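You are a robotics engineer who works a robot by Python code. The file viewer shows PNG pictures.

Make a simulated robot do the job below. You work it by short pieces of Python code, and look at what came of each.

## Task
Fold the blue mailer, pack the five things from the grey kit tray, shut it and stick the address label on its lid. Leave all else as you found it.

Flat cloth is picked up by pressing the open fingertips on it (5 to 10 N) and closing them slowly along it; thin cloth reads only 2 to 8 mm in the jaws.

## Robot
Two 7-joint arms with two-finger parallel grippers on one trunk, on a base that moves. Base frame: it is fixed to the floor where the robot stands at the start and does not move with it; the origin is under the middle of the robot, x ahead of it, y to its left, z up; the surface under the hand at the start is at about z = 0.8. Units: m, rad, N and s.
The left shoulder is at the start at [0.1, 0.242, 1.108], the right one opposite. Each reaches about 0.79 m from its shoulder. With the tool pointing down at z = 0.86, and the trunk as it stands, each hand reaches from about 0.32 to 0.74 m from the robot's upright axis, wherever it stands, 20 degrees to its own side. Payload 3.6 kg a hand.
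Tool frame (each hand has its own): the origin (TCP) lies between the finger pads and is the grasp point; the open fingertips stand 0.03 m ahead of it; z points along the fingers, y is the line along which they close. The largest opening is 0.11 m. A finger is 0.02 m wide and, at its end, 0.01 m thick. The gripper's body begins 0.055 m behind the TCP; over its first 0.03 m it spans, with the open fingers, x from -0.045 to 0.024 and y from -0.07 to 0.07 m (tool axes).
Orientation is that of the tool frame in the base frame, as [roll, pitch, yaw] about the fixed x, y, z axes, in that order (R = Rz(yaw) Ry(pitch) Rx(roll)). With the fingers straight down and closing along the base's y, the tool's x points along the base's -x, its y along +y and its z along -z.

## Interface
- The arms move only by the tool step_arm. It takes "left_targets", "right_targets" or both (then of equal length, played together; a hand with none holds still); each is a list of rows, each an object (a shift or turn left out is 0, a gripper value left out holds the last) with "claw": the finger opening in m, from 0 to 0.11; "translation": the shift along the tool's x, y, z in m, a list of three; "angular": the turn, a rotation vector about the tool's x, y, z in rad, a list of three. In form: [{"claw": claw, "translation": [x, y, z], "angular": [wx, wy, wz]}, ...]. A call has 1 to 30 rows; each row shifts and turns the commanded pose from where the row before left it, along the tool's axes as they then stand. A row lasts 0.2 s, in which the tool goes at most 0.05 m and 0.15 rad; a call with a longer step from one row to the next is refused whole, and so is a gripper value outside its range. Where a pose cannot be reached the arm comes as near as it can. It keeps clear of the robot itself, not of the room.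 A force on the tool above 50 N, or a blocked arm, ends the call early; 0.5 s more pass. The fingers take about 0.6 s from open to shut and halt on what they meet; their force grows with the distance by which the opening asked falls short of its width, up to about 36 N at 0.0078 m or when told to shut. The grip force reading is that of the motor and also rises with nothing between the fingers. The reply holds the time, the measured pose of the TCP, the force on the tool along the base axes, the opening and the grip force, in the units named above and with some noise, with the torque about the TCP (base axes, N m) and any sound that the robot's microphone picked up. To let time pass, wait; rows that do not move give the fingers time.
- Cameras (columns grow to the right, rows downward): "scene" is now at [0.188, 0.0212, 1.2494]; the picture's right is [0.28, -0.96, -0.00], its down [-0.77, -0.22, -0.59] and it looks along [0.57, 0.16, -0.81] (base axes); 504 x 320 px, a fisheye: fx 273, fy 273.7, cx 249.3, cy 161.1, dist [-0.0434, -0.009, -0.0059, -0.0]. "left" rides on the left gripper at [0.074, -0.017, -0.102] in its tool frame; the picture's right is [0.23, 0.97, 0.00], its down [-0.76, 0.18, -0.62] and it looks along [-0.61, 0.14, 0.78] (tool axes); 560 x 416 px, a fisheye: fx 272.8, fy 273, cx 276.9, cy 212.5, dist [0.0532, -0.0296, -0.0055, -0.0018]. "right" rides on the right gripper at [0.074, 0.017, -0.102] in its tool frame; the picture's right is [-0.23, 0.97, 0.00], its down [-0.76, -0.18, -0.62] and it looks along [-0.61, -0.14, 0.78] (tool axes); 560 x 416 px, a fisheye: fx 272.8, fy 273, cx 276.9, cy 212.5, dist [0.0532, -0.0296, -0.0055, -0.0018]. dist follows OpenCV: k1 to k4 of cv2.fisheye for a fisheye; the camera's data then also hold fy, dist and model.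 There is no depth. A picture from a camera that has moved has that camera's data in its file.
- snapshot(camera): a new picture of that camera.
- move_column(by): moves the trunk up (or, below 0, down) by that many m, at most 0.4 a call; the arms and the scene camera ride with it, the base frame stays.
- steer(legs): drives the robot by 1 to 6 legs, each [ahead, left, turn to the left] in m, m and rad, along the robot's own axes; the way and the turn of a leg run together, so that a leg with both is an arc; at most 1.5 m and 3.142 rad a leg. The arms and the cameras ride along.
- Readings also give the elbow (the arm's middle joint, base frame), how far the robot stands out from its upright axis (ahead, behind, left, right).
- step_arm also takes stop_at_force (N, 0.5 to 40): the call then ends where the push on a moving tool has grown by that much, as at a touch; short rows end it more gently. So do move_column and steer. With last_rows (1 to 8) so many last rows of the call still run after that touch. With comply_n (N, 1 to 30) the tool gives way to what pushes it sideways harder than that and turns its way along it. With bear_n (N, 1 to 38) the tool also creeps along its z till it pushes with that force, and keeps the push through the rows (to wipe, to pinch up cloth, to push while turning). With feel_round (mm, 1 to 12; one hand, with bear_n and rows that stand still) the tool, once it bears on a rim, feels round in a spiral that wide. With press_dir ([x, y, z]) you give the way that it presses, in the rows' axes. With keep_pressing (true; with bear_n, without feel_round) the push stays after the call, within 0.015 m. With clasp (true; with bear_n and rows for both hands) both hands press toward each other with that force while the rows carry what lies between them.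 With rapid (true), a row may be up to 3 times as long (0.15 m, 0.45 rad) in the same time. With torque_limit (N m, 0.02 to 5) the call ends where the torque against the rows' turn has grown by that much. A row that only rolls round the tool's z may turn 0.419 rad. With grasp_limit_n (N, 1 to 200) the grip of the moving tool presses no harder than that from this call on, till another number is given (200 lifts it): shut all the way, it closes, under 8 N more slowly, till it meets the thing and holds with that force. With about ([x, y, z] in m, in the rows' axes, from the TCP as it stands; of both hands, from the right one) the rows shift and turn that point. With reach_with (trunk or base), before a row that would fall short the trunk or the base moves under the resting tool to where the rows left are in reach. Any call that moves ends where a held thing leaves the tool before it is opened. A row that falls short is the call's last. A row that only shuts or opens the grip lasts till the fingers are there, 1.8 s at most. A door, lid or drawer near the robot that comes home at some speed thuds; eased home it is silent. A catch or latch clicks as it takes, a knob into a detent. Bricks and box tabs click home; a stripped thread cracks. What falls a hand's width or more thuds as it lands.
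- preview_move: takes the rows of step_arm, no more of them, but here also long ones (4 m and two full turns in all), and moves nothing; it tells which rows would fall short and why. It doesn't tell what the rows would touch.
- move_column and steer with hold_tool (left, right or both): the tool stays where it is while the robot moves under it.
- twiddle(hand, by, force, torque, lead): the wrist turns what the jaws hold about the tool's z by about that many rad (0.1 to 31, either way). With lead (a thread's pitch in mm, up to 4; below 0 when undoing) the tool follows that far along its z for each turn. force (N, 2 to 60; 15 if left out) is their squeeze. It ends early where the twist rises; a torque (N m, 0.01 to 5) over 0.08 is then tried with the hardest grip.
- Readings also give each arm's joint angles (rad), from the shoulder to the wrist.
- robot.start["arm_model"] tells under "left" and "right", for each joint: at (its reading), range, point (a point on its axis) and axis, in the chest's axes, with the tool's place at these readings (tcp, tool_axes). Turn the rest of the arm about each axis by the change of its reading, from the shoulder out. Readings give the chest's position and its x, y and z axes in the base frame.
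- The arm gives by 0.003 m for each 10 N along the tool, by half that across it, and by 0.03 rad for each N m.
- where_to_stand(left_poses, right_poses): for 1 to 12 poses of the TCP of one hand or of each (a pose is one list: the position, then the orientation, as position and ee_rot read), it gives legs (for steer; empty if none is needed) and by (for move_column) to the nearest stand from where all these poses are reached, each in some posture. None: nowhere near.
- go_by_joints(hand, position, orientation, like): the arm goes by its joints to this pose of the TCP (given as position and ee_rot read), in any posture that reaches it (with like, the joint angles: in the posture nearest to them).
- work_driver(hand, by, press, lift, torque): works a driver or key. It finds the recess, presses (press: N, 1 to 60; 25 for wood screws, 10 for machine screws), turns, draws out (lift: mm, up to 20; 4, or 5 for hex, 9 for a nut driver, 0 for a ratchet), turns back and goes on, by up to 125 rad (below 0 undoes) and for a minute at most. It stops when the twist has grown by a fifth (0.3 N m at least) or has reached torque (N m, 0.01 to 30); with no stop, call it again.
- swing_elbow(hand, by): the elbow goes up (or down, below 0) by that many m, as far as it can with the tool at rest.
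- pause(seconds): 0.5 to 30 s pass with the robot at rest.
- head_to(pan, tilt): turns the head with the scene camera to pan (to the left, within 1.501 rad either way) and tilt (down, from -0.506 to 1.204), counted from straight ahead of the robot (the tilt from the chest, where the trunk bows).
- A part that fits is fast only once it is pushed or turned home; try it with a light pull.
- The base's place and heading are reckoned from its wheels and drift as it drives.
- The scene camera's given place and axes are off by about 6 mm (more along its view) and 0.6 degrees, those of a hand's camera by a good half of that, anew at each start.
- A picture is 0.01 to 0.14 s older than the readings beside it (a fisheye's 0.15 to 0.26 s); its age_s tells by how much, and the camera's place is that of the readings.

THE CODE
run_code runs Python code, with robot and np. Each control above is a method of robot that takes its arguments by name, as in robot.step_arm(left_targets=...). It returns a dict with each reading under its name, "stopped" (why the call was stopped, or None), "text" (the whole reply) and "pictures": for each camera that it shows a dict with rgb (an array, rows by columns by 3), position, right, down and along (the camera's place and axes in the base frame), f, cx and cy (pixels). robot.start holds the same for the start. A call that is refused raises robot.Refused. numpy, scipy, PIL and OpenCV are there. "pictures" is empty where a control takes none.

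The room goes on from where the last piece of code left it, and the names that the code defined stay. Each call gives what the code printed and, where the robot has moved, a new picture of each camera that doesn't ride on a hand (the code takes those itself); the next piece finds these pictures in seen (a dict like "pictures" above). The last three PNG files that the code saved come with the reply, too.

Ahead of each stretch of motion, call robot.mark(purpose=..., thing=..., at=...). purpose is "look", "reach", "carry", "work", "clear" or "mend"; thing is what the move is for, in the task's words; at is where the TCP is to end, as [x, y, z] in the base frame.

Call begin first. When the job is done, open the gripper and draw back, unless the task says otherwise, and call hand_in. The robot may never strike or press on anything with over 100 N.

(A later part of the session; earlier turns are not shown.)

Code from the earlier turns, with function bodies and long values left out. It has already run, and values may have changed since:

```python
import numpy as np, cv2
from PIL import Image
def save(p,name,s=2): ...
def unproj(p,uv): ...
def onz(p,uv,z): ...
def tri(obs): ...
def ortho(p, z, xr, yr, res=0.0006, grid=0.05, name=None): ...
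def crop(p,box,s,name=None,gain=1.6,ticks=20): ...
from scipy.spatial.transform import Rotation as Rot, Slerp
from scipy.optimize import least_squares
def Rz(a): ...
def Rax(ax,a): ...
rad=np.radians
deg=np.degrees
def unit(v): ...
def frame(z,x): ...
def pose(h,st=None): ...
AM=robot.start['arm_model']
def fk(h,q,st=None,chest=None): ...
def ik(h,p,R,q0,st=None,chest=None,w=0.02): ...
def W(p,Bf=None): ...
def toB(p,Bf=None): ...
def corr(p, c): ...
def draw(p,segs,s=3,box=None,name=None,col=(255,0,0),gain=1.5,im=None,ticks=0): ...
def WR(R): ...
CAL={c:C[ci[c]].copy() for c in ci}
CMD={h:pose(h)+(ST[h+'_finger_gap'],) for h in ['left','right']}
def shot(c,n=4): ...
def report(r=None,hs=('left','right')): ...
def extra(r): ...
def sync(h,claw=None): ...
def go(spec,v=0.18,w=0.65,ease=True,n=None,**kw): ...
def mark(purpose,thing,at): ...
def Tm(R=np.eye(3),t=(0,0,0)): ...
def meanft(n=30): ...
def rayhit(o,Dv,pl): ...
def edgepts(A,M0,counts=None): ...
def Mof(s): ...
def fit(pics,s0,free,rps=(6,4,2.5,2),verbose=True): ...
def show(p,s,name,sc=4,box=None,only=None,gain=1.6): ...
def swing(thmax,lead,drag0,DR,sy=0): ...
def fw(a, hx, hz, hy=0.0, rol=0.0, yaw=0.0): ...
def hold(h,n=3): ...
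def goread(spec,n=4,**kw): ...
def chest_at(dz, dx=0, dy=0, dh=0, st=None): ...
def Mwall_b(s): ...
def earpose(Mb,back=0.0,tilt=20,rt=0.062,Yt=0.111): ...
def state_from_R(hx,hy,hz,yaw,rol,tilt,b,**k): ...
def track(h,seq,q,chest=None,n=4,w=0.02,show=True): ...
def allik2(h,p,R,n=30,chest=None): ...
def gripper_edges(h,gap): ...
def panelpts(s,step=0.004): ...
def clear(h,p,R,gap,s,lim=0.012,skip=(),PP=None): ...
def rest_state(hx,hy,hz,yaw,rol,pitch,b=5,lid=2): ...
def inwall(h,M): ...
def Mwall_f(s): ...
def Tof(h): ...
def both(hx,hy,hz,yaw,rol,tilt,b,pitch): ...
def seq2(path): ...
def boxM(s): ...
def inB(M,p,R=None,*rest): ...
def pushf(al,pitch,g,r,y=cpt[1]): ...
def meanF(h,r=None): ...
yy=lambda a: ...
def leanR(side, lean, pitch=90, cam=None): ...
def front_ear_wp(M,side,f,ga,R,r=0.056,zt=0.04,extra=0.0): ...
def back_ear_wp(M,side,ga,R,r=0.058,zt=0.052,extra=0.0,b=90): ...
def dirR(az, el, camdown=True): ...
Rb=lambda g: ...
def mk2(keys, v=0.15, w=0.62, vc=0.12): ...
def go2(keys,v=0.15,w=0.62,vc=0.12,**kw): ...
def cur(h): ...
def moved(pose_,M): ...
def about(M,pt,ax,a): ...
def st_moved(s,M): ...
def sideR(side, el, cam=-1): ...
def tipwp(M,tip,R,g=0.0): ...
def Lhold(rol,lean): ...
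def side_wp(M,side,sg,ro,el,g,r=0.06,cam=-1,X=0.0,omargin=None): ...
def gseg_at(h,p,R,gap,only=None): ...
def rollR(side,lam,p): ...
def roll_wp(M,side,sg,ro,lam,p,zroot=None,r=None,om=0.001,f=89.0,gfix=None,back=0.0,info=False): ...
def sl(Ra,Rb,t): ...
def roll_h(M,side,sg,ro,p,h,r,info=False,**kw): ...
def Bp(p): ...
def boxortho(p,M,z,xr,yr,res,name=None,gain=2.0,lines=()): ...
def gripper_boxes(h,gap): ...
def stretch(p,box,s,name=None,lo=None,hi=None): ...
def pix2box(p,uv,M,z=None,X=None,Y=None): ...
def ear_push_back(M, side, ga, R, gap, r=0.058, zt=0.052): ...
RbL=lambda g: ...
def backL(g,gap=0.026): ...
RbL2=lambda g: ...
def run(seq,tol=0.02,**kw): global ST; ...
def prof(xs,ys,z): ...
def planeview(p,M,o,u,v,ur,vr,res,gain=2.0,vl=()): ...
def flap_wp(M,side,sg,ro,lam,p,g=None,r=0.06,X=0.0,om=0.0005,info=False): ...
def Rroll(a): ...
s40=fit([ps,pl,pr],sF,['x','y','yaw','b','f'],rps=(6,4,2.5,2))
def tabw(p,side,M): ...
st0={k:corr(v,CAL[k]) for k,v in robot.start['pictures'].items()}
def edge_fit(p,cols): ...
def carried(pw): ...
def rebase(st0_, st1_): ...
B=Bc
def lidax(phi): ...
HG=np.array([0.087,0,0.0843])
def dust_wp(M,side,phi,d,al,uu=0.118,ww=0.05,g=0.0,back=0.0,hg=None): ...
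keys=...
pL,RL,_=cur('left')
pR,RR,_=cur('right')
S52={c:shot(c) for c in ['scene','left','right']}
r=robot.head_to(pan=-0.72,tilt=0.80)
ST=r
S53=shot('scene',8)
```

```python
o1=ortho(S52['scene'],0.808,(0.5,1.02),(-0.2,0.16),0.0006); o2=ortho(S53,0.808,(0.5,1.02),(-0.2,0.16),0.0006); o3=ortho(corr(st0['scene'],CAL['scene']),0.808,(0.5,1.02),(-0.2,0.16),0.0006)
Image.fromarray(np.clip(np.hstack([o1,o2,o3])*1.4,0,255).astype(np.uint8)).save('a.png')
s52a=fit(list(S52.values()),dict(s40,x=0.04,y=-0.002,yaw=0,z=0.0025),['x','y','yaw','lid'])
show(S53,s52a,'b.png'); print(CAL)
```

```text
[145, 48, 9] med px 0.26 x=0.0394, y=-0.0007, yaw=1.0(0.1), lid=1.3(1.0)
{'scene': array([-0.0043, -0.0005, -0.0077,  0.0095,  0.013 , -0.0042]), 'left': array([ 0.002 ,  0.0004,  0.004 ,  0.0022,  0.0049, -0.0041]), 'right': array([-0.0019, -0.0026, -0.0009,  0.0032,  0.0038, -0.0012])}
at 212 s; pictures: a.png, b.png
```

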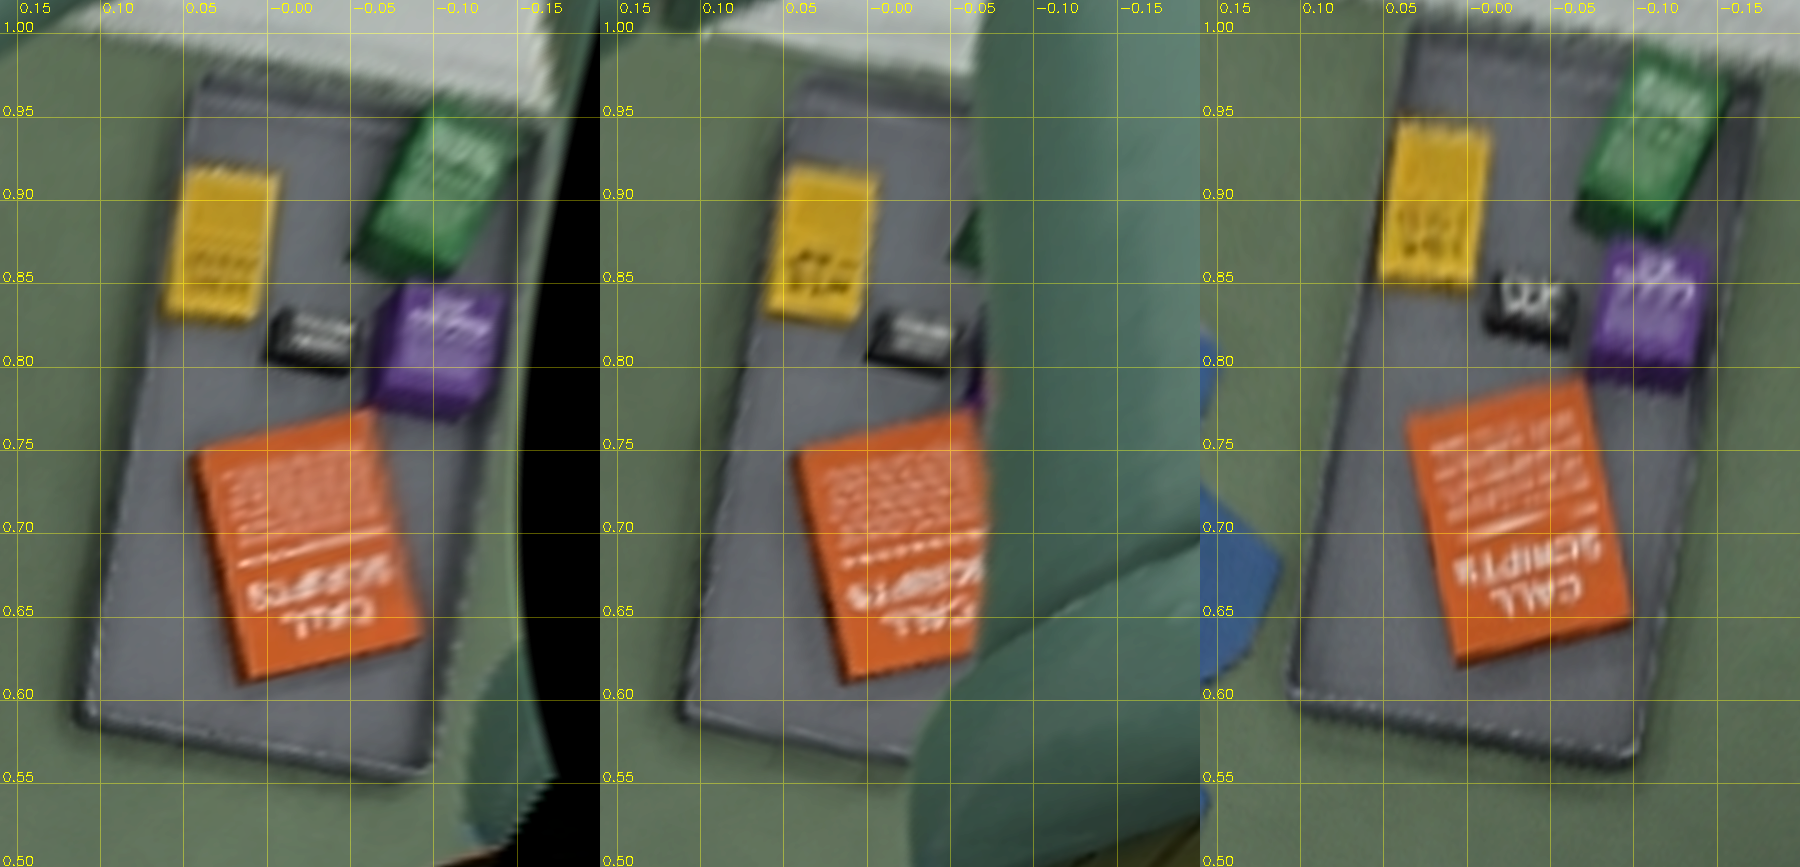

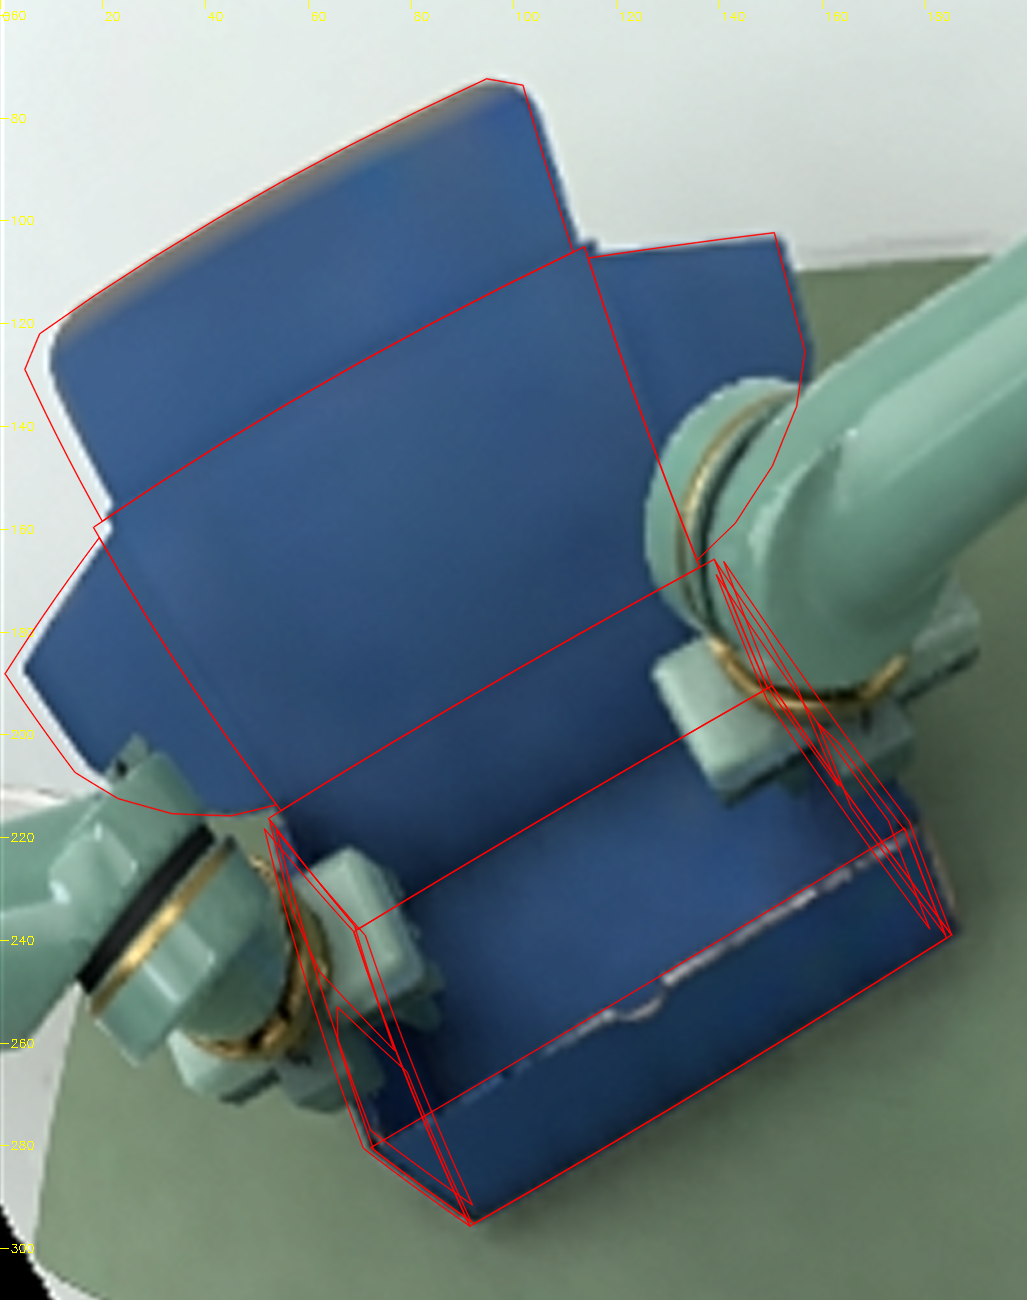

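```python
B=(W([0.0394,-0.002,0]),B[1]@Rz(rad(0.6))); BY=deg(np.arctan2(B[1][1,0],B[1][0,0])); print(B[0],BY)
sB=dict(s40,x=0,y=0,yaw=0,z=0.0025,lid=0.5)
def fw(p,R,*a): return (toB(p),B[1].T@R)+tuple(a)
def downR(yaw,tilt=0,az=None):
    # tool down, camera toward world yaw; tool leaning by tilt toward azimuth az (tip ahead)
    R=frame([0,0,-1],[np.cos(rad(yaw)),np.sin(rad(yaw)),0]); az=yaw if az is None else az
    return Rax([np.sin(rad(az)),-np.cos(rad(az)),0],rad(tilt))@R
SH=np.array([[0.273,-0.123,0.80],[0.405,-0.132,1.077],[0.47,-0.135,0.80]])
SHP=np.vstack([np.linspace(SH[i],SH[i+1],30)+[d*-0.07,-d,0] for i in range(2) for d in np.arange(0,0.42,0.02)])
def armclear(h,q,chest=None):
    P=fk(h,q,chest=chest)[2]; pts=np.vstack([np.linspace(P[1],P[3],10),np.linspace(P[3],P[5],10)])
    return np.linalg.norm(pts[:,None]-SHP[None],axis=2).min()
def trk(h,seq,q=None,chest=None,n=5):
    q=np.array(ST[h+'_joint angles']) if q is None else q
    out=track(h,seq,q,chest,n=n,show=False)
    for s,q in zip(seq,out):
        f=fk(h,q,chest=chest); print('  ',np.round(q,2),'err',round(np.linalg.norm(f[0]-W(s[0])),4),'elbow',np.round(f[2][3],3),'d',round(np.linalg.norm(f[2][5]-f[2][1]),3),'sheet',round(armclear(h,q,chest),3))
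    return out
pR,RR,_=cur('right'); print(fk('right',np.array(ST['right_joint angles']))[2][[1,3,5]])
seq=[(pR-0.085*RR[:,2],RR),fw((0.66,0.30,0.97),downR(20,12,20)),fw((0.68,0.10,0.96),downR(14,3,0)),fw((0.69,-0.024,0.93),downR(12.5)),fw((0.69,-0.024,0.835),downR(12.5))]
o=trk('right',seq)
```

```text
[0.6107 0.6094 0.7992] 25.339225626319
[[0.3251 0.203  1.1342]
 [0.6385 0.2049 1.1331]
 [0.5968 0.4697 1.0238]]
   [ 2.    0.59 -1.95  2.1   1.62 -1.5  -1.08] err 0.0 elbow [0.634 0.19  1.187] d 0.351 sheet 0.339
   [ 2.19  1.23 -1.97  2.26  1.99 -1.67 -1.5 ] err 0.0 elbow [0.563 0.004 1.177] d 0.31 sheet 0.227
   [ 2.24  1.74 -1.93  2.06  2.2  -2.05 -1.91] err 0.0 elbow [ 0.449 -0.084  1.113] d 0.36 sheet 0.075
   [ 2.28  1.89 -1.96  1.75  2.15 -2.09 -2.3 ] err 0.0 elbow [ 0.411 -0.095  1.089] d 0.43 sheet 0.039
   [ 2.34  1.89 -2.3   1.68  1.89 -1.7  -2.5 ] err 0.0 elbow [ 0.413 -0.092  1.075] d 0.443 sheet 0.041
at 212 s; pictures: none, as the robot has not moved
```

```python
def swivel(h,q,chest=None):
    P=fk(h,q,chest=chest)[2]; a=unit(P[5]-P[1]); e=P[3]-P[1]; e-=a*(e@a); up=np.array([0,0,1.])-a*a[2]; up=unit(up); out=np.cross(a,up)*(1 if h=='right' else -1)
    return deg(np.arctan2(e@out,e@up))
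def ik_sw(h,p,R,q0,sw,chest=None):
    rg=np.array(AM[h]['range']); q=np.clip(np.array(q0,float),rg[:,0]+1e-3,rg[:,1]-1e-3)
    def f(q):
        pp,RR,_,_=fk(h,q,None,chest); return np.r_[(pp-p)*50,10*Rot.from_matrix(RR@R.T).as_rotvec(),0.3*rad(swivel(h,q,chest)-sw)]
    s=least_squares(f,q,bounds=(rg[:,0],rg[:,1])); return s.x,np.linalg.norm(s.fun[:3])/50
q0=np.array(ST['right_joint angles']); print('now',swivel('right',q0),'left',swivel('left',np.array(ST['left_joint angles'])),[round(swivel('right',q),1) for q in o])
for dz in [0,0.06]:
  ch=chest_at(dz) if dz else None
  for s,q in list(zip(seq,o))[2:]:
    for sw in [80,65,50,35]:
        q,e=ik_sw('right',W(s[0]),WR(s[1]),q,sw,ch); f=fk('right',q,chest=ch)
        print(dz,sw,np.round(q,2),round(e,4),round(swivel('right',q,ch)),np.round(f[2][3],3),round(np.linalg.norm(f[2][5]-f[2][1]),3),round(armclear('right',q,ch),3))
```

```text
now 74.23926214115754 left 58.43443027218568 [np.float64(73.0), np.float64(83.2), np.float64(97.1), np.float64(100.3), np.float64(90.0)]
0 80 [ 0.94  1.8  -0.83  2.06  2.16 -1.68 -2.09] 0.0 80 [ 0.447 -0.081  1.185] 0.36 0.126
0 65 [ 0.5   1.97 -0.55  2.06  2.18 -1.38 -2.24] 0.0 65 [ 0.45  -0.062  1.245] 0.36 0.187
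0 50 [ 0.27  2.16 -0.5   2.06  2.25 -1.11 -2.41] 0.0 50 [ 0.457 -0.029  1.298] 0.36 0.242
0 35 [ 0.11  2.35 -0.52  2.06  2.39 -0.87 -2.63] 0.0 35 [0.469 0.016 1.34 ] 0.36 0.287
0 80 [ 1.39  1.87 -1.36  1.75  2.17 -1.69 -2.49] 0.0 80 [ 0.413 -0.096  1.163] 0.43 0.094
0 65 [ 0.84  1.94 -1.01  1.75  2.23 -1.43 -2.63] 0.0 65 [ 0.423 -0.083  1.216] 0.43 0.147
0 50 [ 0.47  2.06 -0.85  1.75  2.34 -1.19 -2.79] 0.0 50 [ 0.44  -0.059  1.262] 0.43 0.196
0 35 [ 0.2   2.19 -0.8   1.75  2.52 -0.98 -3.  ] 0.0 35 [ 0.463 -0.025  1.299] 0.43 0.236
0 80 [ 1.97  1.82 -2.07  1.68  1.93 -1.52 -2.55] 0.0 80 [ 0.422 -0.094  1.11 ] 0.443 0.053
0 65 [ 1.14  1.78 -1.44  1.68  2.   -1.27 -2.65] 0.0 65 [ 0.441 -0.087  1.159] 0.443 0.1
0 50 [ 0.42  1.86 -0.92  1.68  2.12 -1.03 -2.77] 0.0 50 [ 0.466 -0.069  1.203] 0.443 0.152
0 35 [ 0.02  1.99 -0.73  1.68  2.3  -0.81 -2.94] 0.0 35 [ 0.494 -0.04   1.238] 0.443 0.199
0.06 80 [ 1.01  1.68 -1.07  1.97  1.98 -1.58 -2.12] 0.0 80 [ 0.451 -0.08   1.211] 0.38 0.151
0.06 65 [ 0.21  1.84 -0.44  1.97  2.01 -1.29 -2.23] 0.0 65 [ 0.463 -0.064  1.268] 0.38 0.211
0.06 50 [-0.02  2.03 -0.38  1.97  2.08 -1.02 -2.36] 0.0 50 [ 0.477 -0.034  1.319] 0.38 0.264
0.06 35 [-0.17  2.23 -0.41  1.97  2.22 -0.77 -2.54] 0.0 35 [0.494 0.009 1.36 ] 0.38 0.307
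0.06 80 [ 1.69  1.77 -1.8   1.65  2.02 -1.59 -2.53] 0.0 80 [ 0.418 -0.095  1.189] 0.45 0.119
0.06 65 [ 0.78  1.79 -1.09  1.65  2.1  -1.33 -2.64] 0.0 65 [ 0.433 -0.086  1.238] 0.45 0.167
0.06 50 [ 0.25  1.91 -0.76  1.65  2.23 -1.1  -2.78] 0.0 50 [ 0.453 -0.065  1.282] 0.45 0.211
0.06 35 [-0.06  2.05 -0.66  1.65  2.42 -0.89 -2.96] 0.0 35 [ 0.478 -0.034  1.317] 0.45 0.247
0.06 80 [ 2.21  1.68 -2.57  1.52  1.89 -1.26 -2.66] 0.0001 70 [ 0.443 -0.082  1.165] 0.475 0.108
0.06 65 [ 1.8   1.64 -2.22  1.52  1.92 -1.18 -2.69] 0.0 65 [ 0.451 -0.08   1.178] 0.475 0.122
0.06 50 [-0.13  1.71 -0.49  1.52  2.05 -0.96 -2.79] 0.0 50 [ 0.476 -0.065  1.216] 0.475 0.167
0.06 35 [-0.47  1.87 -0.36  1.52  2.25 -0.75 -2.94] 0.0 35 [ 0.504 -0.04   1.246] 0.475 0.208
at 212 s; pictures: none, as the robot has not moved
```

```python
for dz in [0.09,0.12]:
    ch=chest_at(dz); print(dz,ch[0])
    seq=[(pR+[0,0,dz],RR),fw((0.70,0.33,0.96),downR(20,10,20)),fw((0.71,0.12,0.95),downR(14,3,0)),fw((0.69,-0.024,0.92),downR(12.5)),fw((0.69,-0.024,0.835),downR(12.5)),fw((0.70,0.0,0.92),downR(15)),fw((0.70,0.25,0.96),downR(60)),fw((0.62,0.47,0.96),downR(105)),((0,0,0.15),B[1].T@downR(BY+90)),((0,0,0.036),B[1].T@downR(BY+90))]
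    o=trk('right',seq,chest=ch)
PP=panelpts(sB)
for h in ['left','right']:
    p,R,g=cur(h)
    for dz in [0,0.03,0.06,0.09]: print(h,dz,clear(h,p+[0,0,dz],R,g,sB,lim=0.015,PP=PP))
```

```text
0.09 [0.1688 0.399  1.2278]
   [ 1.72  0.52 -1.99  1.77  1.44 -1.3  -1.29] err 0.0 elbow [0.609 0.205 1.225] d 0.425 sheet 0.361
   [ 1.83  0.99 -2.02  1.88  1.77 -1.36 -1.7 ] err 0.0 elbow [0.58  0.06  1.242] d 0.402 sheet 0.296
   [ 1.86  1.48 -2.04  1.8   1.91 -1.48 -2.15] err 0.0 elbow [ 0.486 -0.057  1.223] d 0.419 sheet 0.183
   [ 1.84  1.7  -2.08  1.58  1.96 -1.45 -2.58] err 0.0 elbow [ 0.427 -0.092  1.209] d 0.464 sheet 0.14
   [ 1.68  1.53 -2.28  1.42  1.97 -1.02 -2.76] err 0.0 elbow [ 0.469 -0.068  1.207] d 0.492 sheet 0.157
   [ 1.84  1.65 -2.09  1.59  1.96 -1.43 -2.57] err 0.0 elbow [ 0.442 -0.084  1.212] d 0.462 sheet 0.148
   [ 1.85  1.16 -2.03  1.82  2.   -1.5  -2.63] err 0.0 elbow [0.554 0.016 1.238] d 0.415 sheet 0.261
   [ 1.75  0.56 -1.9   1.73  2.02 -1.51 -2.9 ] err 0.0 elbow [0.609 0.194 1.235] d 0.433 sheet 0.359
   [ 1.39  0.12 -1.39  1.19  1.88 -1.95 -3.  ] err 0.0 elbow [0.568 0.323 1.141] d 0.529 sheet 0.373
   [ 1.21  0.08 -1.46  1.13  1.57 -1.73 -3.  ] err 0.0174 elbow [0.544 0.323 1.085] d 0.538 sheet 0.373
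0.12 [0.159  0.394  1.2578]
   [ 1.69  0.5  -1.99  1.72  1.45 -1.28 -1.33] err 0.0 elbow [0.599 0.205 1.256] d 0.435 sheet 0.372
   [ 1.73  0.95 -2.03  1.8   1.71 -1.27 -1.74] err 0.0 elbow [0.576 0.069 1.259] d 0.419 sheet 0.31
   [ 1.75  1.41 -2.06  1.72  1.87 -1.35 -2.2 ] err 0.0 elbow [ 0.492 -0.049  1.25 ] d 0.435 sheet 0.211
   [ 1.71  1.61 -2.11  1.5   1.96 -1.28 -2.65] err 0.0 elbow [ 0.44  -0.085  1.242] d 0.479 sheet 0.172
   [ 1.49  1.42 -2.24  1.31  2.04 -0.9  -2.85] err 0.0 elbow [ 0.485 -0.053  1.227] d 0.511 sheet 0.183
   [ 1.7   1.56 -2.1   1.51  1.96 -1.28 -2.63] err 0.0 elbow [ 0.454 -0.076  1.243] d 0.477 sheet 0.181
   [ 1.74  1.11 -2.03  1.74  1.95 -1.41 -2.68] err 0.0 elbow [0.554 0.025 1.258] d 0.432 sheet 0.278
   [ 1.66  0.53 -1.92  1.65  1.97 -1.45 -2.95] err 0.0 elbow [0.599 0.198 1.248] d 0.45 sheet 0.369
   [ 1.09 -0.01 -0.97  1.12  1.57 -2.23 -3.  ] err 0.0063 elbow [0.517 0.335 1.104] d 0.539 sheet 0.385
   [ 1.25  0.06 -1.69  1.08  1.57 -1.5  -3.  ] err 0.0244 elbow [0.537 0.327 1.129] d 0.545 sheet 0.385
left 0 [('tip+', 'base', 0.0145), ('tip+', 'efL', 0.0129), ('tip+', 'ebL', 0.013), ('tip+', 'rL', 0.0094), ('fing+', 'efL', 0.0128), ('fing+', 'ebL', 0.013), ('fing+', 'rL', 0.0093), ('root+', 'rL', 0.0099), ('tip-', 'sL', 0.0145), ('fing-', 'sL', 0.0145), ('body', 'efL', 0.0115), ('body', 'sL', 0.0044), ('body', 'rL', 0.0044), ('bump', 'efL', 0.0053), ('bump', 'sL', 0.0002), ('bump', 'rL', -0.0)]
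left 0.03 [('tip+', 'efL', 0.0129), ('tip+', 'ebL', 0.013), ('tip+', 'rL', 0.0094), ('fing+', 'efL', 0.0143), ('fing+', 'rL', 0.0094), ('tip-', 'sL', 0.0145), ('fing-', 'sL', 0.0145)]
left 0.06 [('tip+', 'ebL', 0.0141), ('tip+', 'rL', 0.0094), ('tip-', 'sL', 0.0145)]
left 0.09 []
right 0 [('tip+', 'efR', 0.0134), ('tip+', 'ebR', 0.0135), ('tip+', 'sR', 0.0109), ('fing+', 'efR', 0.0133), ('fing+', 'ebR', 0.0135), ('fing+', 'sR', 0.0107), ('root+', 'sR', 0.0116), ('tip-', 'rR', 0.0129), ('fing-', 'rR', 0.013), ('root-', 'rR', 0.0141), ('body', 'efR', 0.0122), ('body', 'sR', 0.005), ('body', 'rR', 0.005), ('bump', 'efR', 0.0054), ('bump', 'sR', 0.0003), ('bump', 'rR', -0.0001)]
right 0.03 [('tip+', 'efR', 0.0139), ('tip+', 'ebR', 0.0135), ('tip+', 'sR', 0.0109), ('fing+', 'sR', 0.0108), ('tip-', 'rR', 0.0129), ('fing-', 'rR', 0.013)]
right 0.06 [('tip+', 'ebR', 0.0148), ('tip+', 'sR', 0.011), ('tip-', 'rR', 0.0129)]
right 0.09 []
at 212 s; pictures: none, as the robot has not moved
```

```python
mark('clear','blue mailer',pR+[0,0,0.09])
r=robot.move_column(by=0.09); ST=r; extra(r); print(r['chest position'],r['stopped']); sync('left'); sync('right'); report()
pL,RL,_=cur('left'); pR,RR,_=cur('right')
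robot.mark(purpose='reach',thing='orange booklet',at=[0.69,-0.024,0.835])
w1=fw((0.66,0.39,0.965),downR(23,18,25),0.05); w2=fw((0.70,0.27,0.965),downR(19,10,20),0.08); w3=fw((0.705,0.12,0.95),downR(14,3,0),0.11)
p0=(pR,RR,0.03)
for a,b in [(p0,w1),(w1,w2)]:
    for t in np.linspace(0,1,6): print(clear('right',a[0]*(1-t)+b[0]*t,sl(a[1],b[1],t),a[2]*(1-t)+b[2]*t,sB,lim=0.02,PP=PP))
```

```text
>> stops so far: 2, the hardest at 53 N
[0.1737, 0.398, 1.2279] None
left: B[-0.0007  0.1198  0.1368] z[ 0.3672 -0.0035 -0.9301] err[0. 0. 0.] F[-0.0665 -1.075   0.4   ] T[ 0.0048 -0.0133  0.    ] gap 0.0301 gf 0.1 q[1.628, 0.489, -1.864, 1.728, -2.45, 1.37, 0.974]
right: B[ 0.0012 -0.1201  0.1395] z[ 0.4032 -0.0053 -0.9151] err[0. 0. 0.] F[-0.5423  0.2568 -0.6   ] T[0.   0.   0.02] gap 0.0306 gf 0.0 q[1.573, 0.559, -1.794, 1.787, 1.408, -1.459, -1.307]
[]
[]
[]
[]
[]
[]
[]
[]
[]
[]
[]
[]
at 213 s; pictures: scene
```

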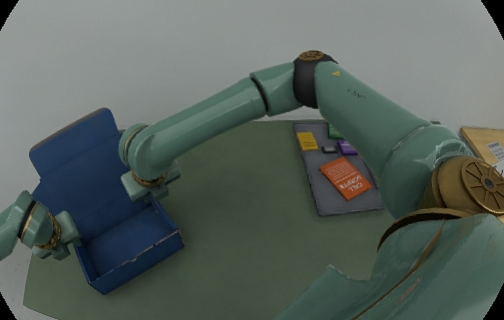

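```python
print(ST['right_elbow'],swivel('right',np.array(ST['right_joint angles'])))
w3=fw((0.703,0.10,0.945),downR(14,3,0),0.11)
o=trk('right',[w1,w2,w3])
r=go({'right':[w1,w2,w3],'left':[((-0.03,0.21,0.15),RL,0.03)]},v=0.2)
print(ST['right_elbow'],swivel('right',np.array(ST['right_joint angles'])),armclear('right',np.array(ST['right_joint angles'])))
R54=shot('right',8); save(R54,'a.png',2); S54=shot('scene',6)
```

```text
[0.6104, 0.1899, 1.1878] 83.28767808230383
   [ 1.65  0.91 -1.8   2.05  1.55 -1.48 -1.4 ] err 0.0 elbow [0.594 0.084 1.212] d 0.361 sheet 0.302
   [ 1.67  1.21 -1.79  1.96  1.76 -1.48 -1.77] err 0.0 elbow [0.55  0.003 1.217] d 0.382 sheet 0.241
   [ 1.63  1.54 -1.81  1.83  1.89 -1.49 -2.18] err 0.0 elbow [ 0.473 -0.07   1.217] d 0.413 sheet 0.168
preview 12 rows: every row is in reach
  >> left joints allow a turn about the tool's z of: [4.363, -2.443] | right joints allow a turn about the tool's z of: [5.061, -0.698] | stops so far: 2, the hardest at 53 N
right: B[-0.1327 -0.4994  0.1442] z[ 0.0467 -0.0212 -0.9987] err[ 0.0019  0.0004 -0.0016] F[-0.2616 -0.3187 -0.3   ] T[ 0.0352  0.0276 -0.03  ] gap 0.1101 gf 0.1 q[1.552, 1.531, -1.733, 1.812, 1.885, -1.484, -2.185]
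left: B[-0.0312  0.2104  0.149 ] z[ 0.3709 -0.0018 -0.9287] err[-0.0012  0.0004 -0.001 ] F[-0.6467 -1.1321  0.    ] T[-0.0233  0.0442  0.    ] gap 0.0301 gf 0.0 q[1.67, 0.794, -1.887, 1.946, -2.459, 1.339, 0.897]
[0.4751, -0.0676, 1.2176] 79.10775337145277 0.16881964242496456
at 216 s; pictures: scene, a.png
```

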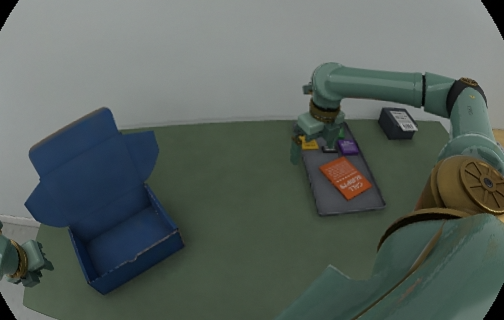

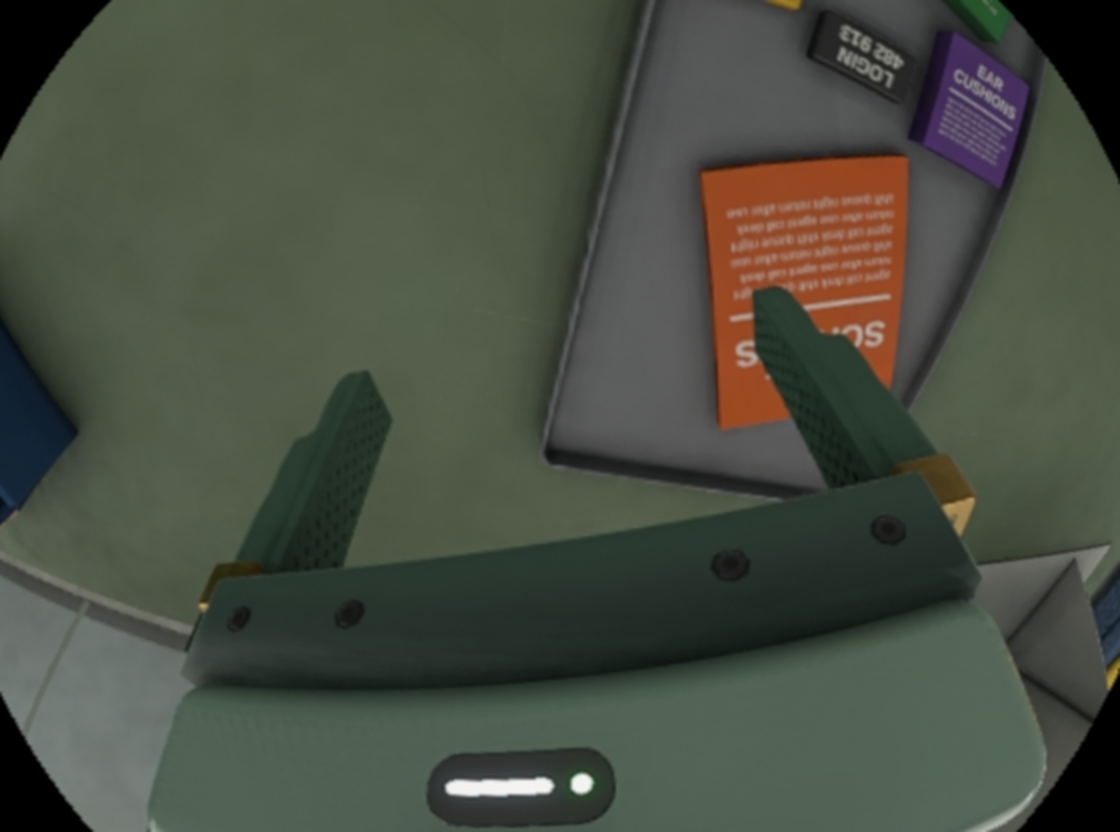

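```python
from scipy.spatial import ConvexHull
def cub(c):
    x,y,yaw,L,Wd,z0,z1=[c[k] for k in ['x','y','yaw','L','W','z0','z1']]
    P=np.array([[a*L/2,b*Wd/2,z] for z in (z0,z1) for a,b in [(-1,-1),(1,-1),(1,1),(-1,1)]]); return P@Rz(rad(yaw)).T+[x,y,0]
CE=[(0,1),(1,2),(2,3),(3,0),(4,5),(5,6),(6,7),(7,4),(0,4),(1,5),(2,6),(3,7)]
def cubsegs(c): P=cub(c); return [np.linspace(P[a],P[b],8) for a,b in CE]
crop(R54,(335,0,535,230),5,'a.png',1.5); crop(S54,(290,125,400,220),10,'b.png',1.5)
```

```text
at 216 s; pictures: a.png, b.png
```

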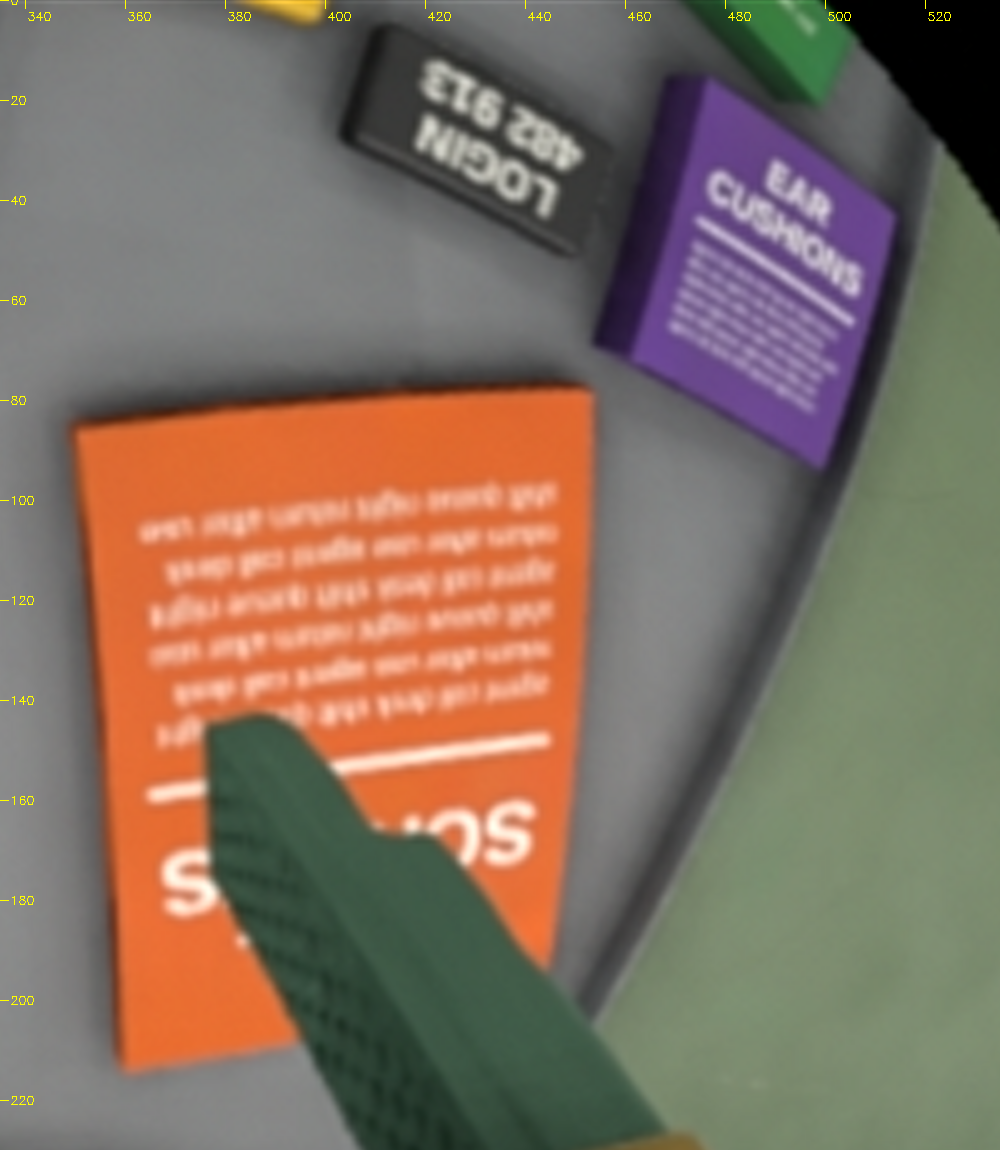

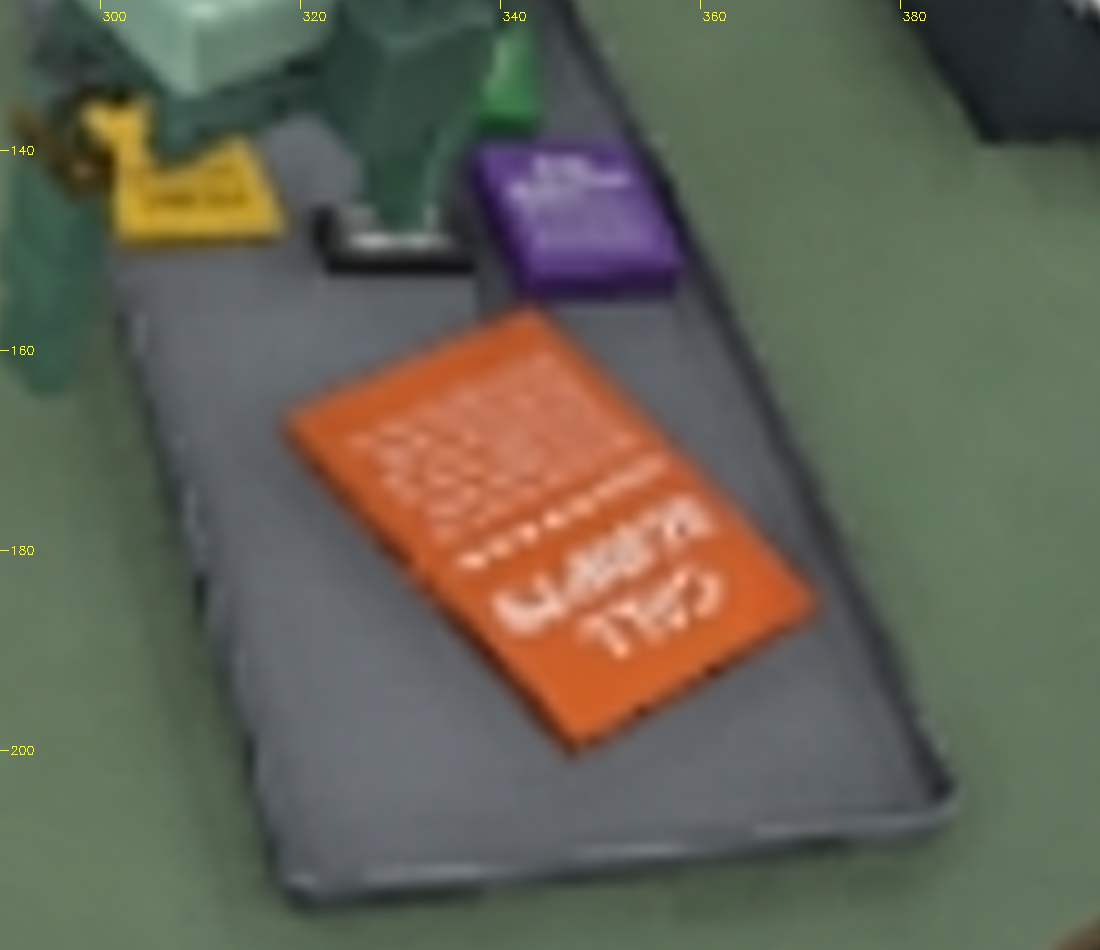

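```python
ur=[(350.0,85.6),(453.6,78.0),(359.4,214.4)]; us=[(318.6,166.6),(343.2,155.4),(347.6,199.8)]
for a,b in zip(ur,us): print(tri([(R54,a),(S54,b)]))
for z in [0.803,0.807,0.811,0.815,0.82]:
    P=onz(R54,ur,z); Q=onz(S54,us+[(372.0,185.2)],z)
    print(z,'R: W',round(np.linalg.norm(P[1]-P[0]),4),'L',round(np.linalg.norm(P[2]-P[0]),4),'c',((P[1]+P[2])/2)[:2],'yaw',round(deg(np.arctan2(*(P[0]-P[2])[1::-1])),1),round(deg(np.arctan2(*(P[0]-P[1])[1::-1]))-90,1),'| S: W',round(np.linalg.norm(Q[1]-Q[0]),4),round(np.linalg.norm(Q[3]-Q[2]),4),'L',round(np.linalg.norm(Q[2]-Q[0]),4),Q.mean(0)[:2])
for z in [0.802,0.805]:
    Pb=onz(R54,[(468.6,15.2),(453.6,68.8)],z); print(Pb)
    for zt in [0.82,0.825,0.83]: print(zt,onz(R54,[(476.4,15.2),(461.4,72.4),(499.4,94.0),(514.4,42.8)],zt)[:,:2].ravel())
```

```text
(array([0.7448, 0.0447, 0.8153]), [array([-2.5, -1.2]), array([ 0.8, -0.1])])
(array([ 0.7666, -0.0534,  0.8196]), [array([-1.8, -0.6]), array([ 0.5, -0.3])])
(array([0.6096, 0.0135, 0.8129]), [array([-2. , -0.9]), array([ 0.8, -0.3])])
0.803 R: W 0.1088 L 0.1446 c [ 0.6834 -0.0301] yaw 12.9 12.4 | S: W 0.1069 0.1081 L 0.1431 [ 0.6978 -0.0275]
0.807 R: W 0.107 L 0.1422 c [ 0.685  -0.0279] yaw 12.9 12.4 | S: W 0.1062 0.1073 L 0.1422 [ 0.6949 -0.0246]
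0.811 R: W 0.1052 L 0.1399 c [ 0.6865 -0.0257] yaw 12.9 12.4 | S: W 0.1054 0.1066 L 0.1412 [ 0.6919 -0.0217]
0.815 R: W 0.1035 L 0.1375 c [ 0.688  -0.0235] yaw 12.9 12.4 | S: W 0.1047 0.1059 L 0.1402 [ 0.689  -0.0188]
0.82 R: W 0.1013 L 0.1346 c [ 0.6899 -0.0207] yaw 12.9 12.4 | S: W 0.1038 0.1049 L 0.139 [ 0.6854 -0.0153]
[[ 0.835  -0.0765  0.802 ]
 [ 0.7748 -0.0658  0.802 ]]
0.82 [ 0.8343 -0.0727  0.7737 -0.063   0.7641 -0.1186  0.8248 -0.1296]
0.825 [ 0.8331 -0.0688  0.7737 -0.0594  0.7644 -0.1137  0.8237 -0.1245]
0.83 [ 0.8318 -0.065   0.7738 -0.0557  0.7647 -0.1089  0.8227 -0.1194]
[[ 0.8343 -0.0743  0.805 ]
 [ 0.7748 -0.0638  0.805 ]]
0.82 [ 0.8343 -0.0727  0.7737 -0.063   0.7641 -0.1186  0.8248 -0.1296]
0.825 [ 0.8331 -0.0688  0.7737 -0.0594  0.7644 -0.1137  0.8237 -0.1245]
0.83 [ 0.8318 -0.065   0.7738 -0.0557  0.7647 -0.1089  0.8227 -0.1194]
at 216 s; pictures: none, as the robot has not moved
```

```python
w4=fw((0.690,0.0,0.905),downR(12.9),0.11); w5=fw((0.6868,-0.0252,0.862),downR(12.7),0.11)
o=trk('right',[w4,w5])
r=go({'right':[w4,w5]},v=0.15)
print(ST['right_elbow'],armclear('right',np.array(ST['right_joint angles'])))
R55=shot('right',8); S55=shot('scene',6)
def gsegs(h,st=None,only=('tip+','tip-')):
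    st=st or ST; p,R=pose(h,st); out=[]
    for n,b in gripper_boxes(h,st[h+'_finger_gap']).items():
        if n not in only: continue
        P=np.array([[b[0][i],b[1][j],b[2][k]] for k in (0,1) for i,j in [(0,0),(1,0),(1,1),(0,1)]])@R.T+p; out+=[(P[a],P[c]) for a,c in CE]
    return out
def cubsegs(c): P=cub(c); return [(P[a],P[b]) for a,b in CE]
bk=dict(x=0.6868,y=-0.0252,yaw=12.7,L=0.14,W=0.105,z0=0.804,z1=0.8115)
draw(R55,cubsegs(bk)+gsegs('right'),3,(100,20,480,320),'a.png',ticks=20); crop(R55,(100,20,480,320),3,'b.png',1.5)
```

```text
[ 1.49  1.65 -1.82  1.63  1.93 -1.33 -2.54] err 0.0 elbow [ 0.443 -0.088  1.218] d 0.454 sheet 0.153
   [ 1.42  1.61 -1.91  1.52  1.93 -1.14 -2.69] err 0.0 elbow [ 0.453 -0.082  1.213] d 0.476 sheet 0.15
preview 7 rows: every row is in reach
  >> right joints allow a turn about the tool's z of: [5.585, -0.175] | stops so far: 2, the hardest at 53 N
right: B[-0.2021 -0.6072  0.0637] z[-0.005   0.0005 -1.    ] err[ 0.0008 -0.0011  0.0009] F[-0.3519 -0.2759  0.5   ] T[-0.0266 -0.0095  0.01  ] gap 0.1101 gf 0.0 q[1.372, 1.604, -1.859, 1.508, 1.939, -1.148, -2.7]
[0.455, -0.0862, 1.2141] 0.15073056745160024
at 218 s; pictures: scene, a.png, b.png
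```

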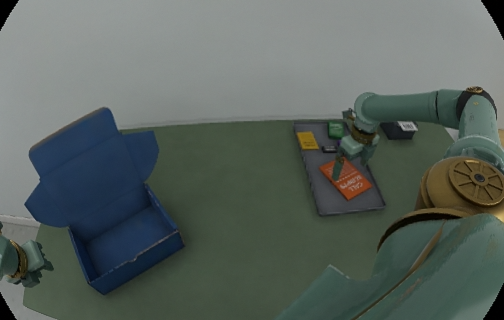

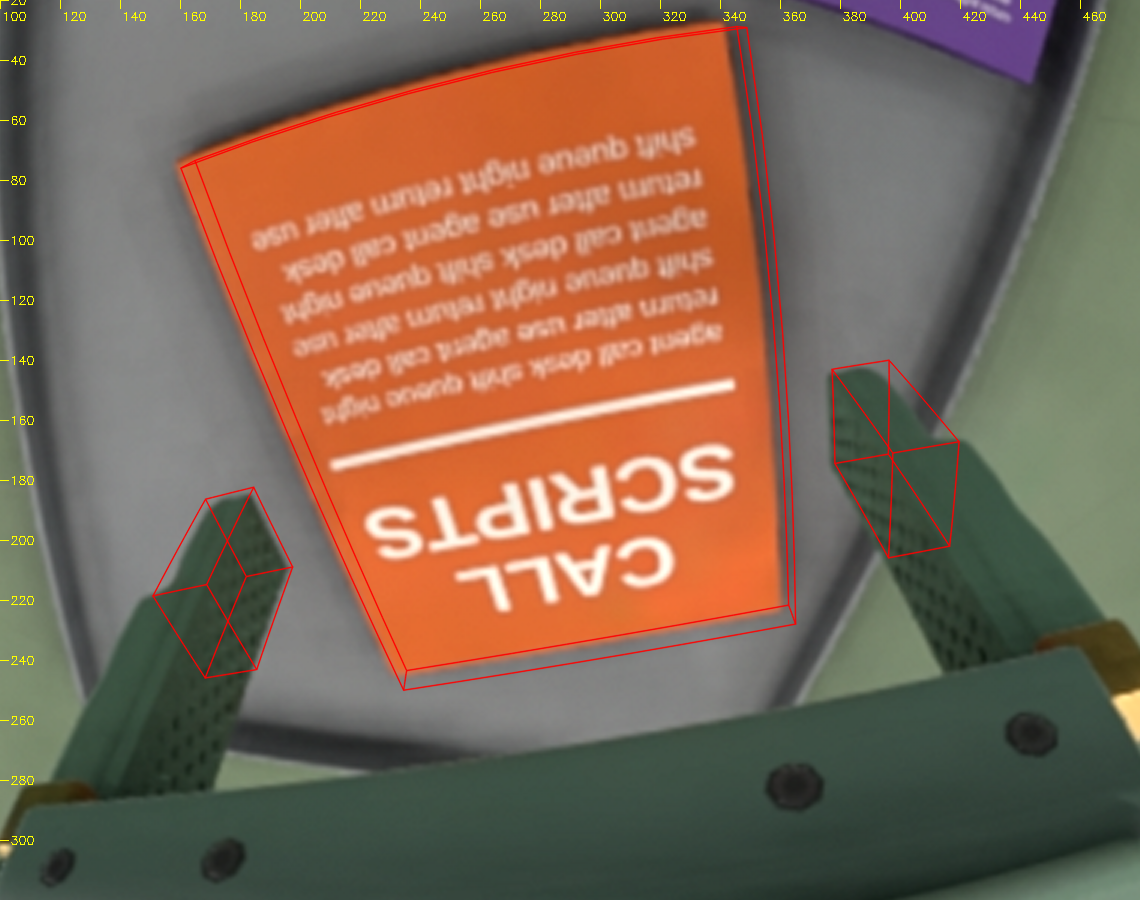

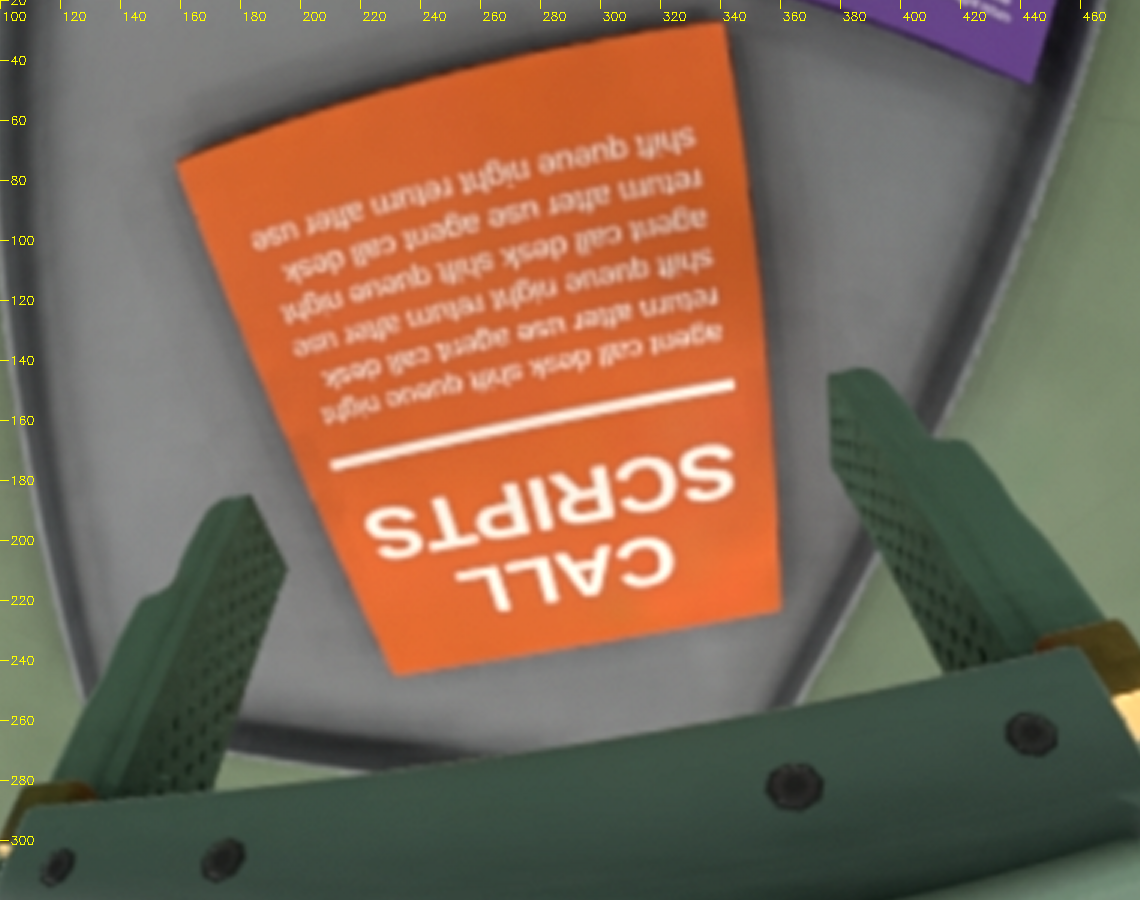

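```python
u5=[(158.7,73.7),(341.3,27.3),(231.3,245.3),(360.3,223.0)]
for a,b in zip(ur,u5): print(tri([(R54,a),(R55,b)]))
print(tri([(R54,(499.4,94.0)),(R55,(444.0,47.7))]))
p,R=pose('right'); pc,Rc,_=CMD['right']
print('cam in tool',(R55['position']-p)@R,R55['along']@R,R55['right']@R,'| cmd',(R55['position']-pc)@Rc,R55['along']@Rc)
for z in [0.806,0.808,0.810,0.812]:
    P=onz(R55,u5,z); T=(P-p)@R; print(z,'W',round(np.linalg.norm(P[1]-P[0]),4),round(np.linalg.norm(P[3]-P[2]),4),'L',round(np.linalg.norm(P[2]-P[0]),4),round(np.linalg.norm(P[3]-P[1]),4),'tool y',T[:,1],'x',T[:,0].mean().round(4),'c',P.mean(0))
# finger tips as seen
for uv in [(183.0,184.7),(195.7,210.0),(376.0,144.5),(377.0,174.5)]:
    d=unproj(R55,uv)[0]@R; o_=(R55['position']-p)@R; t=(0.03-o_[2])/d[2]; print(o_+t*d)
print(p-pc,Rot.from_matrix(Rc.T@R).as_rotvec())
```

```text
(array([0.7443, 0.0417, 0.8125]), [array([ 0.1, -0.9]), array([0.1, 1.3])])
(array([ 0.7668, -0.055 ,  0.8204]), [array([ 0.1, -0.3]), array([-0.1,  0.7])])
(array([0.6104, 0.0119, 0.8124]), [array([-0.6, -1.8]), array([0.9, 2.5])])
(array([ 0.7653, -0.105 ,  0.8341]), [array([ 0.2, -0.4]), array([-0.3,  0.8])])
cam in tool [ 0.0769  0.015  -0.1006] [-0.6053 -0.1369  0.7841] [-0.2247  0.9744 -0.0034] | cmd [ 0.0784  0.0155 -0.1012] [-0.6098 -0.1337  0.7812]
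0.806 W 0.1052 0.1058 L 0.1408 0.1404 tool y [-0.056   0.0492 -0.057   0.0488] x 0.0002 c [ 0.6871 -0.0223  0.806 ]
0.808 W 0.1039 0.1044 L 0.139 0.1386 tool y [-0.0551  0.0488 -0.0561  0.0483] x 0.0012 c [ 0.6881 -0.0223  0.808 ]
0.81 W 0.1026 0.1031 L 0.1372 0.1368 tool y [-0.0542  0.0483 -0.0552  0.0479] x 0.0021 c [ 0.6891 -0.0223  0.81  ]
0.812 W 0.1012 0.1017 L 0.1355 0.135 tool y [-0.0533  0.0479 -0.0542  0.0475] x 0.0031 c [ 0.6901 -0.0223  0.812 ]
[ 0.0087 -0.0566  0.03  ]
[-0.0106 -0.0565  0.03  ]
[0.0092 0.0543 0.03  ]
[-0.01    0.0544  0.03  ]
[ 0.0012 -0.0007  0.0009] [-0.0006 -0.005  -0.0043]
at 218 s; pictures: none, as the robot has not moved
```

```python
pc,Rc,_=CMD['right']; sh=Rc@np.array([0.0015,-0.0022,0]); t=pc+sh
Rg=downR(12.8)
r=go({'right':[fw((t[0],t[1],0.850),Rg,0.11),fw((t[0],t[1],0.829),Rg,0.11)]},v=0.05,stop_at_force=3)
print(pose('right')[0]); R56=shot('right',4); save(R56,'a.png',2)
```

```text
preview 5 rows: every row is in reach
  >> right joints allow a turn about the tool's z of: [5.585, -0.175] | stops so far: 2, the hardest at 53 N | stopped in row 5 (right hand): the force on the tool changed by as much as was asked; the commanded pose now lies on the row's line, as far along as the tool got
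STOPPED stopped in row 5 (right hand): the force on the tool changed by as much as was asked; the commanded pose now lies on the row's line, as far along as the tool got
right: B[-0.2004 -0.6047  0.0346] z[-0.0033 -0.0009 -1.    ] err[0. 0. 0.] F[ 0.3283 -0.7087  1.5   ] T[ 0.0766 -0.0252  0.    ] gap 0.1101 gf 0.0 q[1.312, 1.539, -1.89, 1.45, 1.932, -1.038, -2.735]
[ 0.6884 -0.0229  0.8338]
at 220 s; pictures: scene, a.png
```

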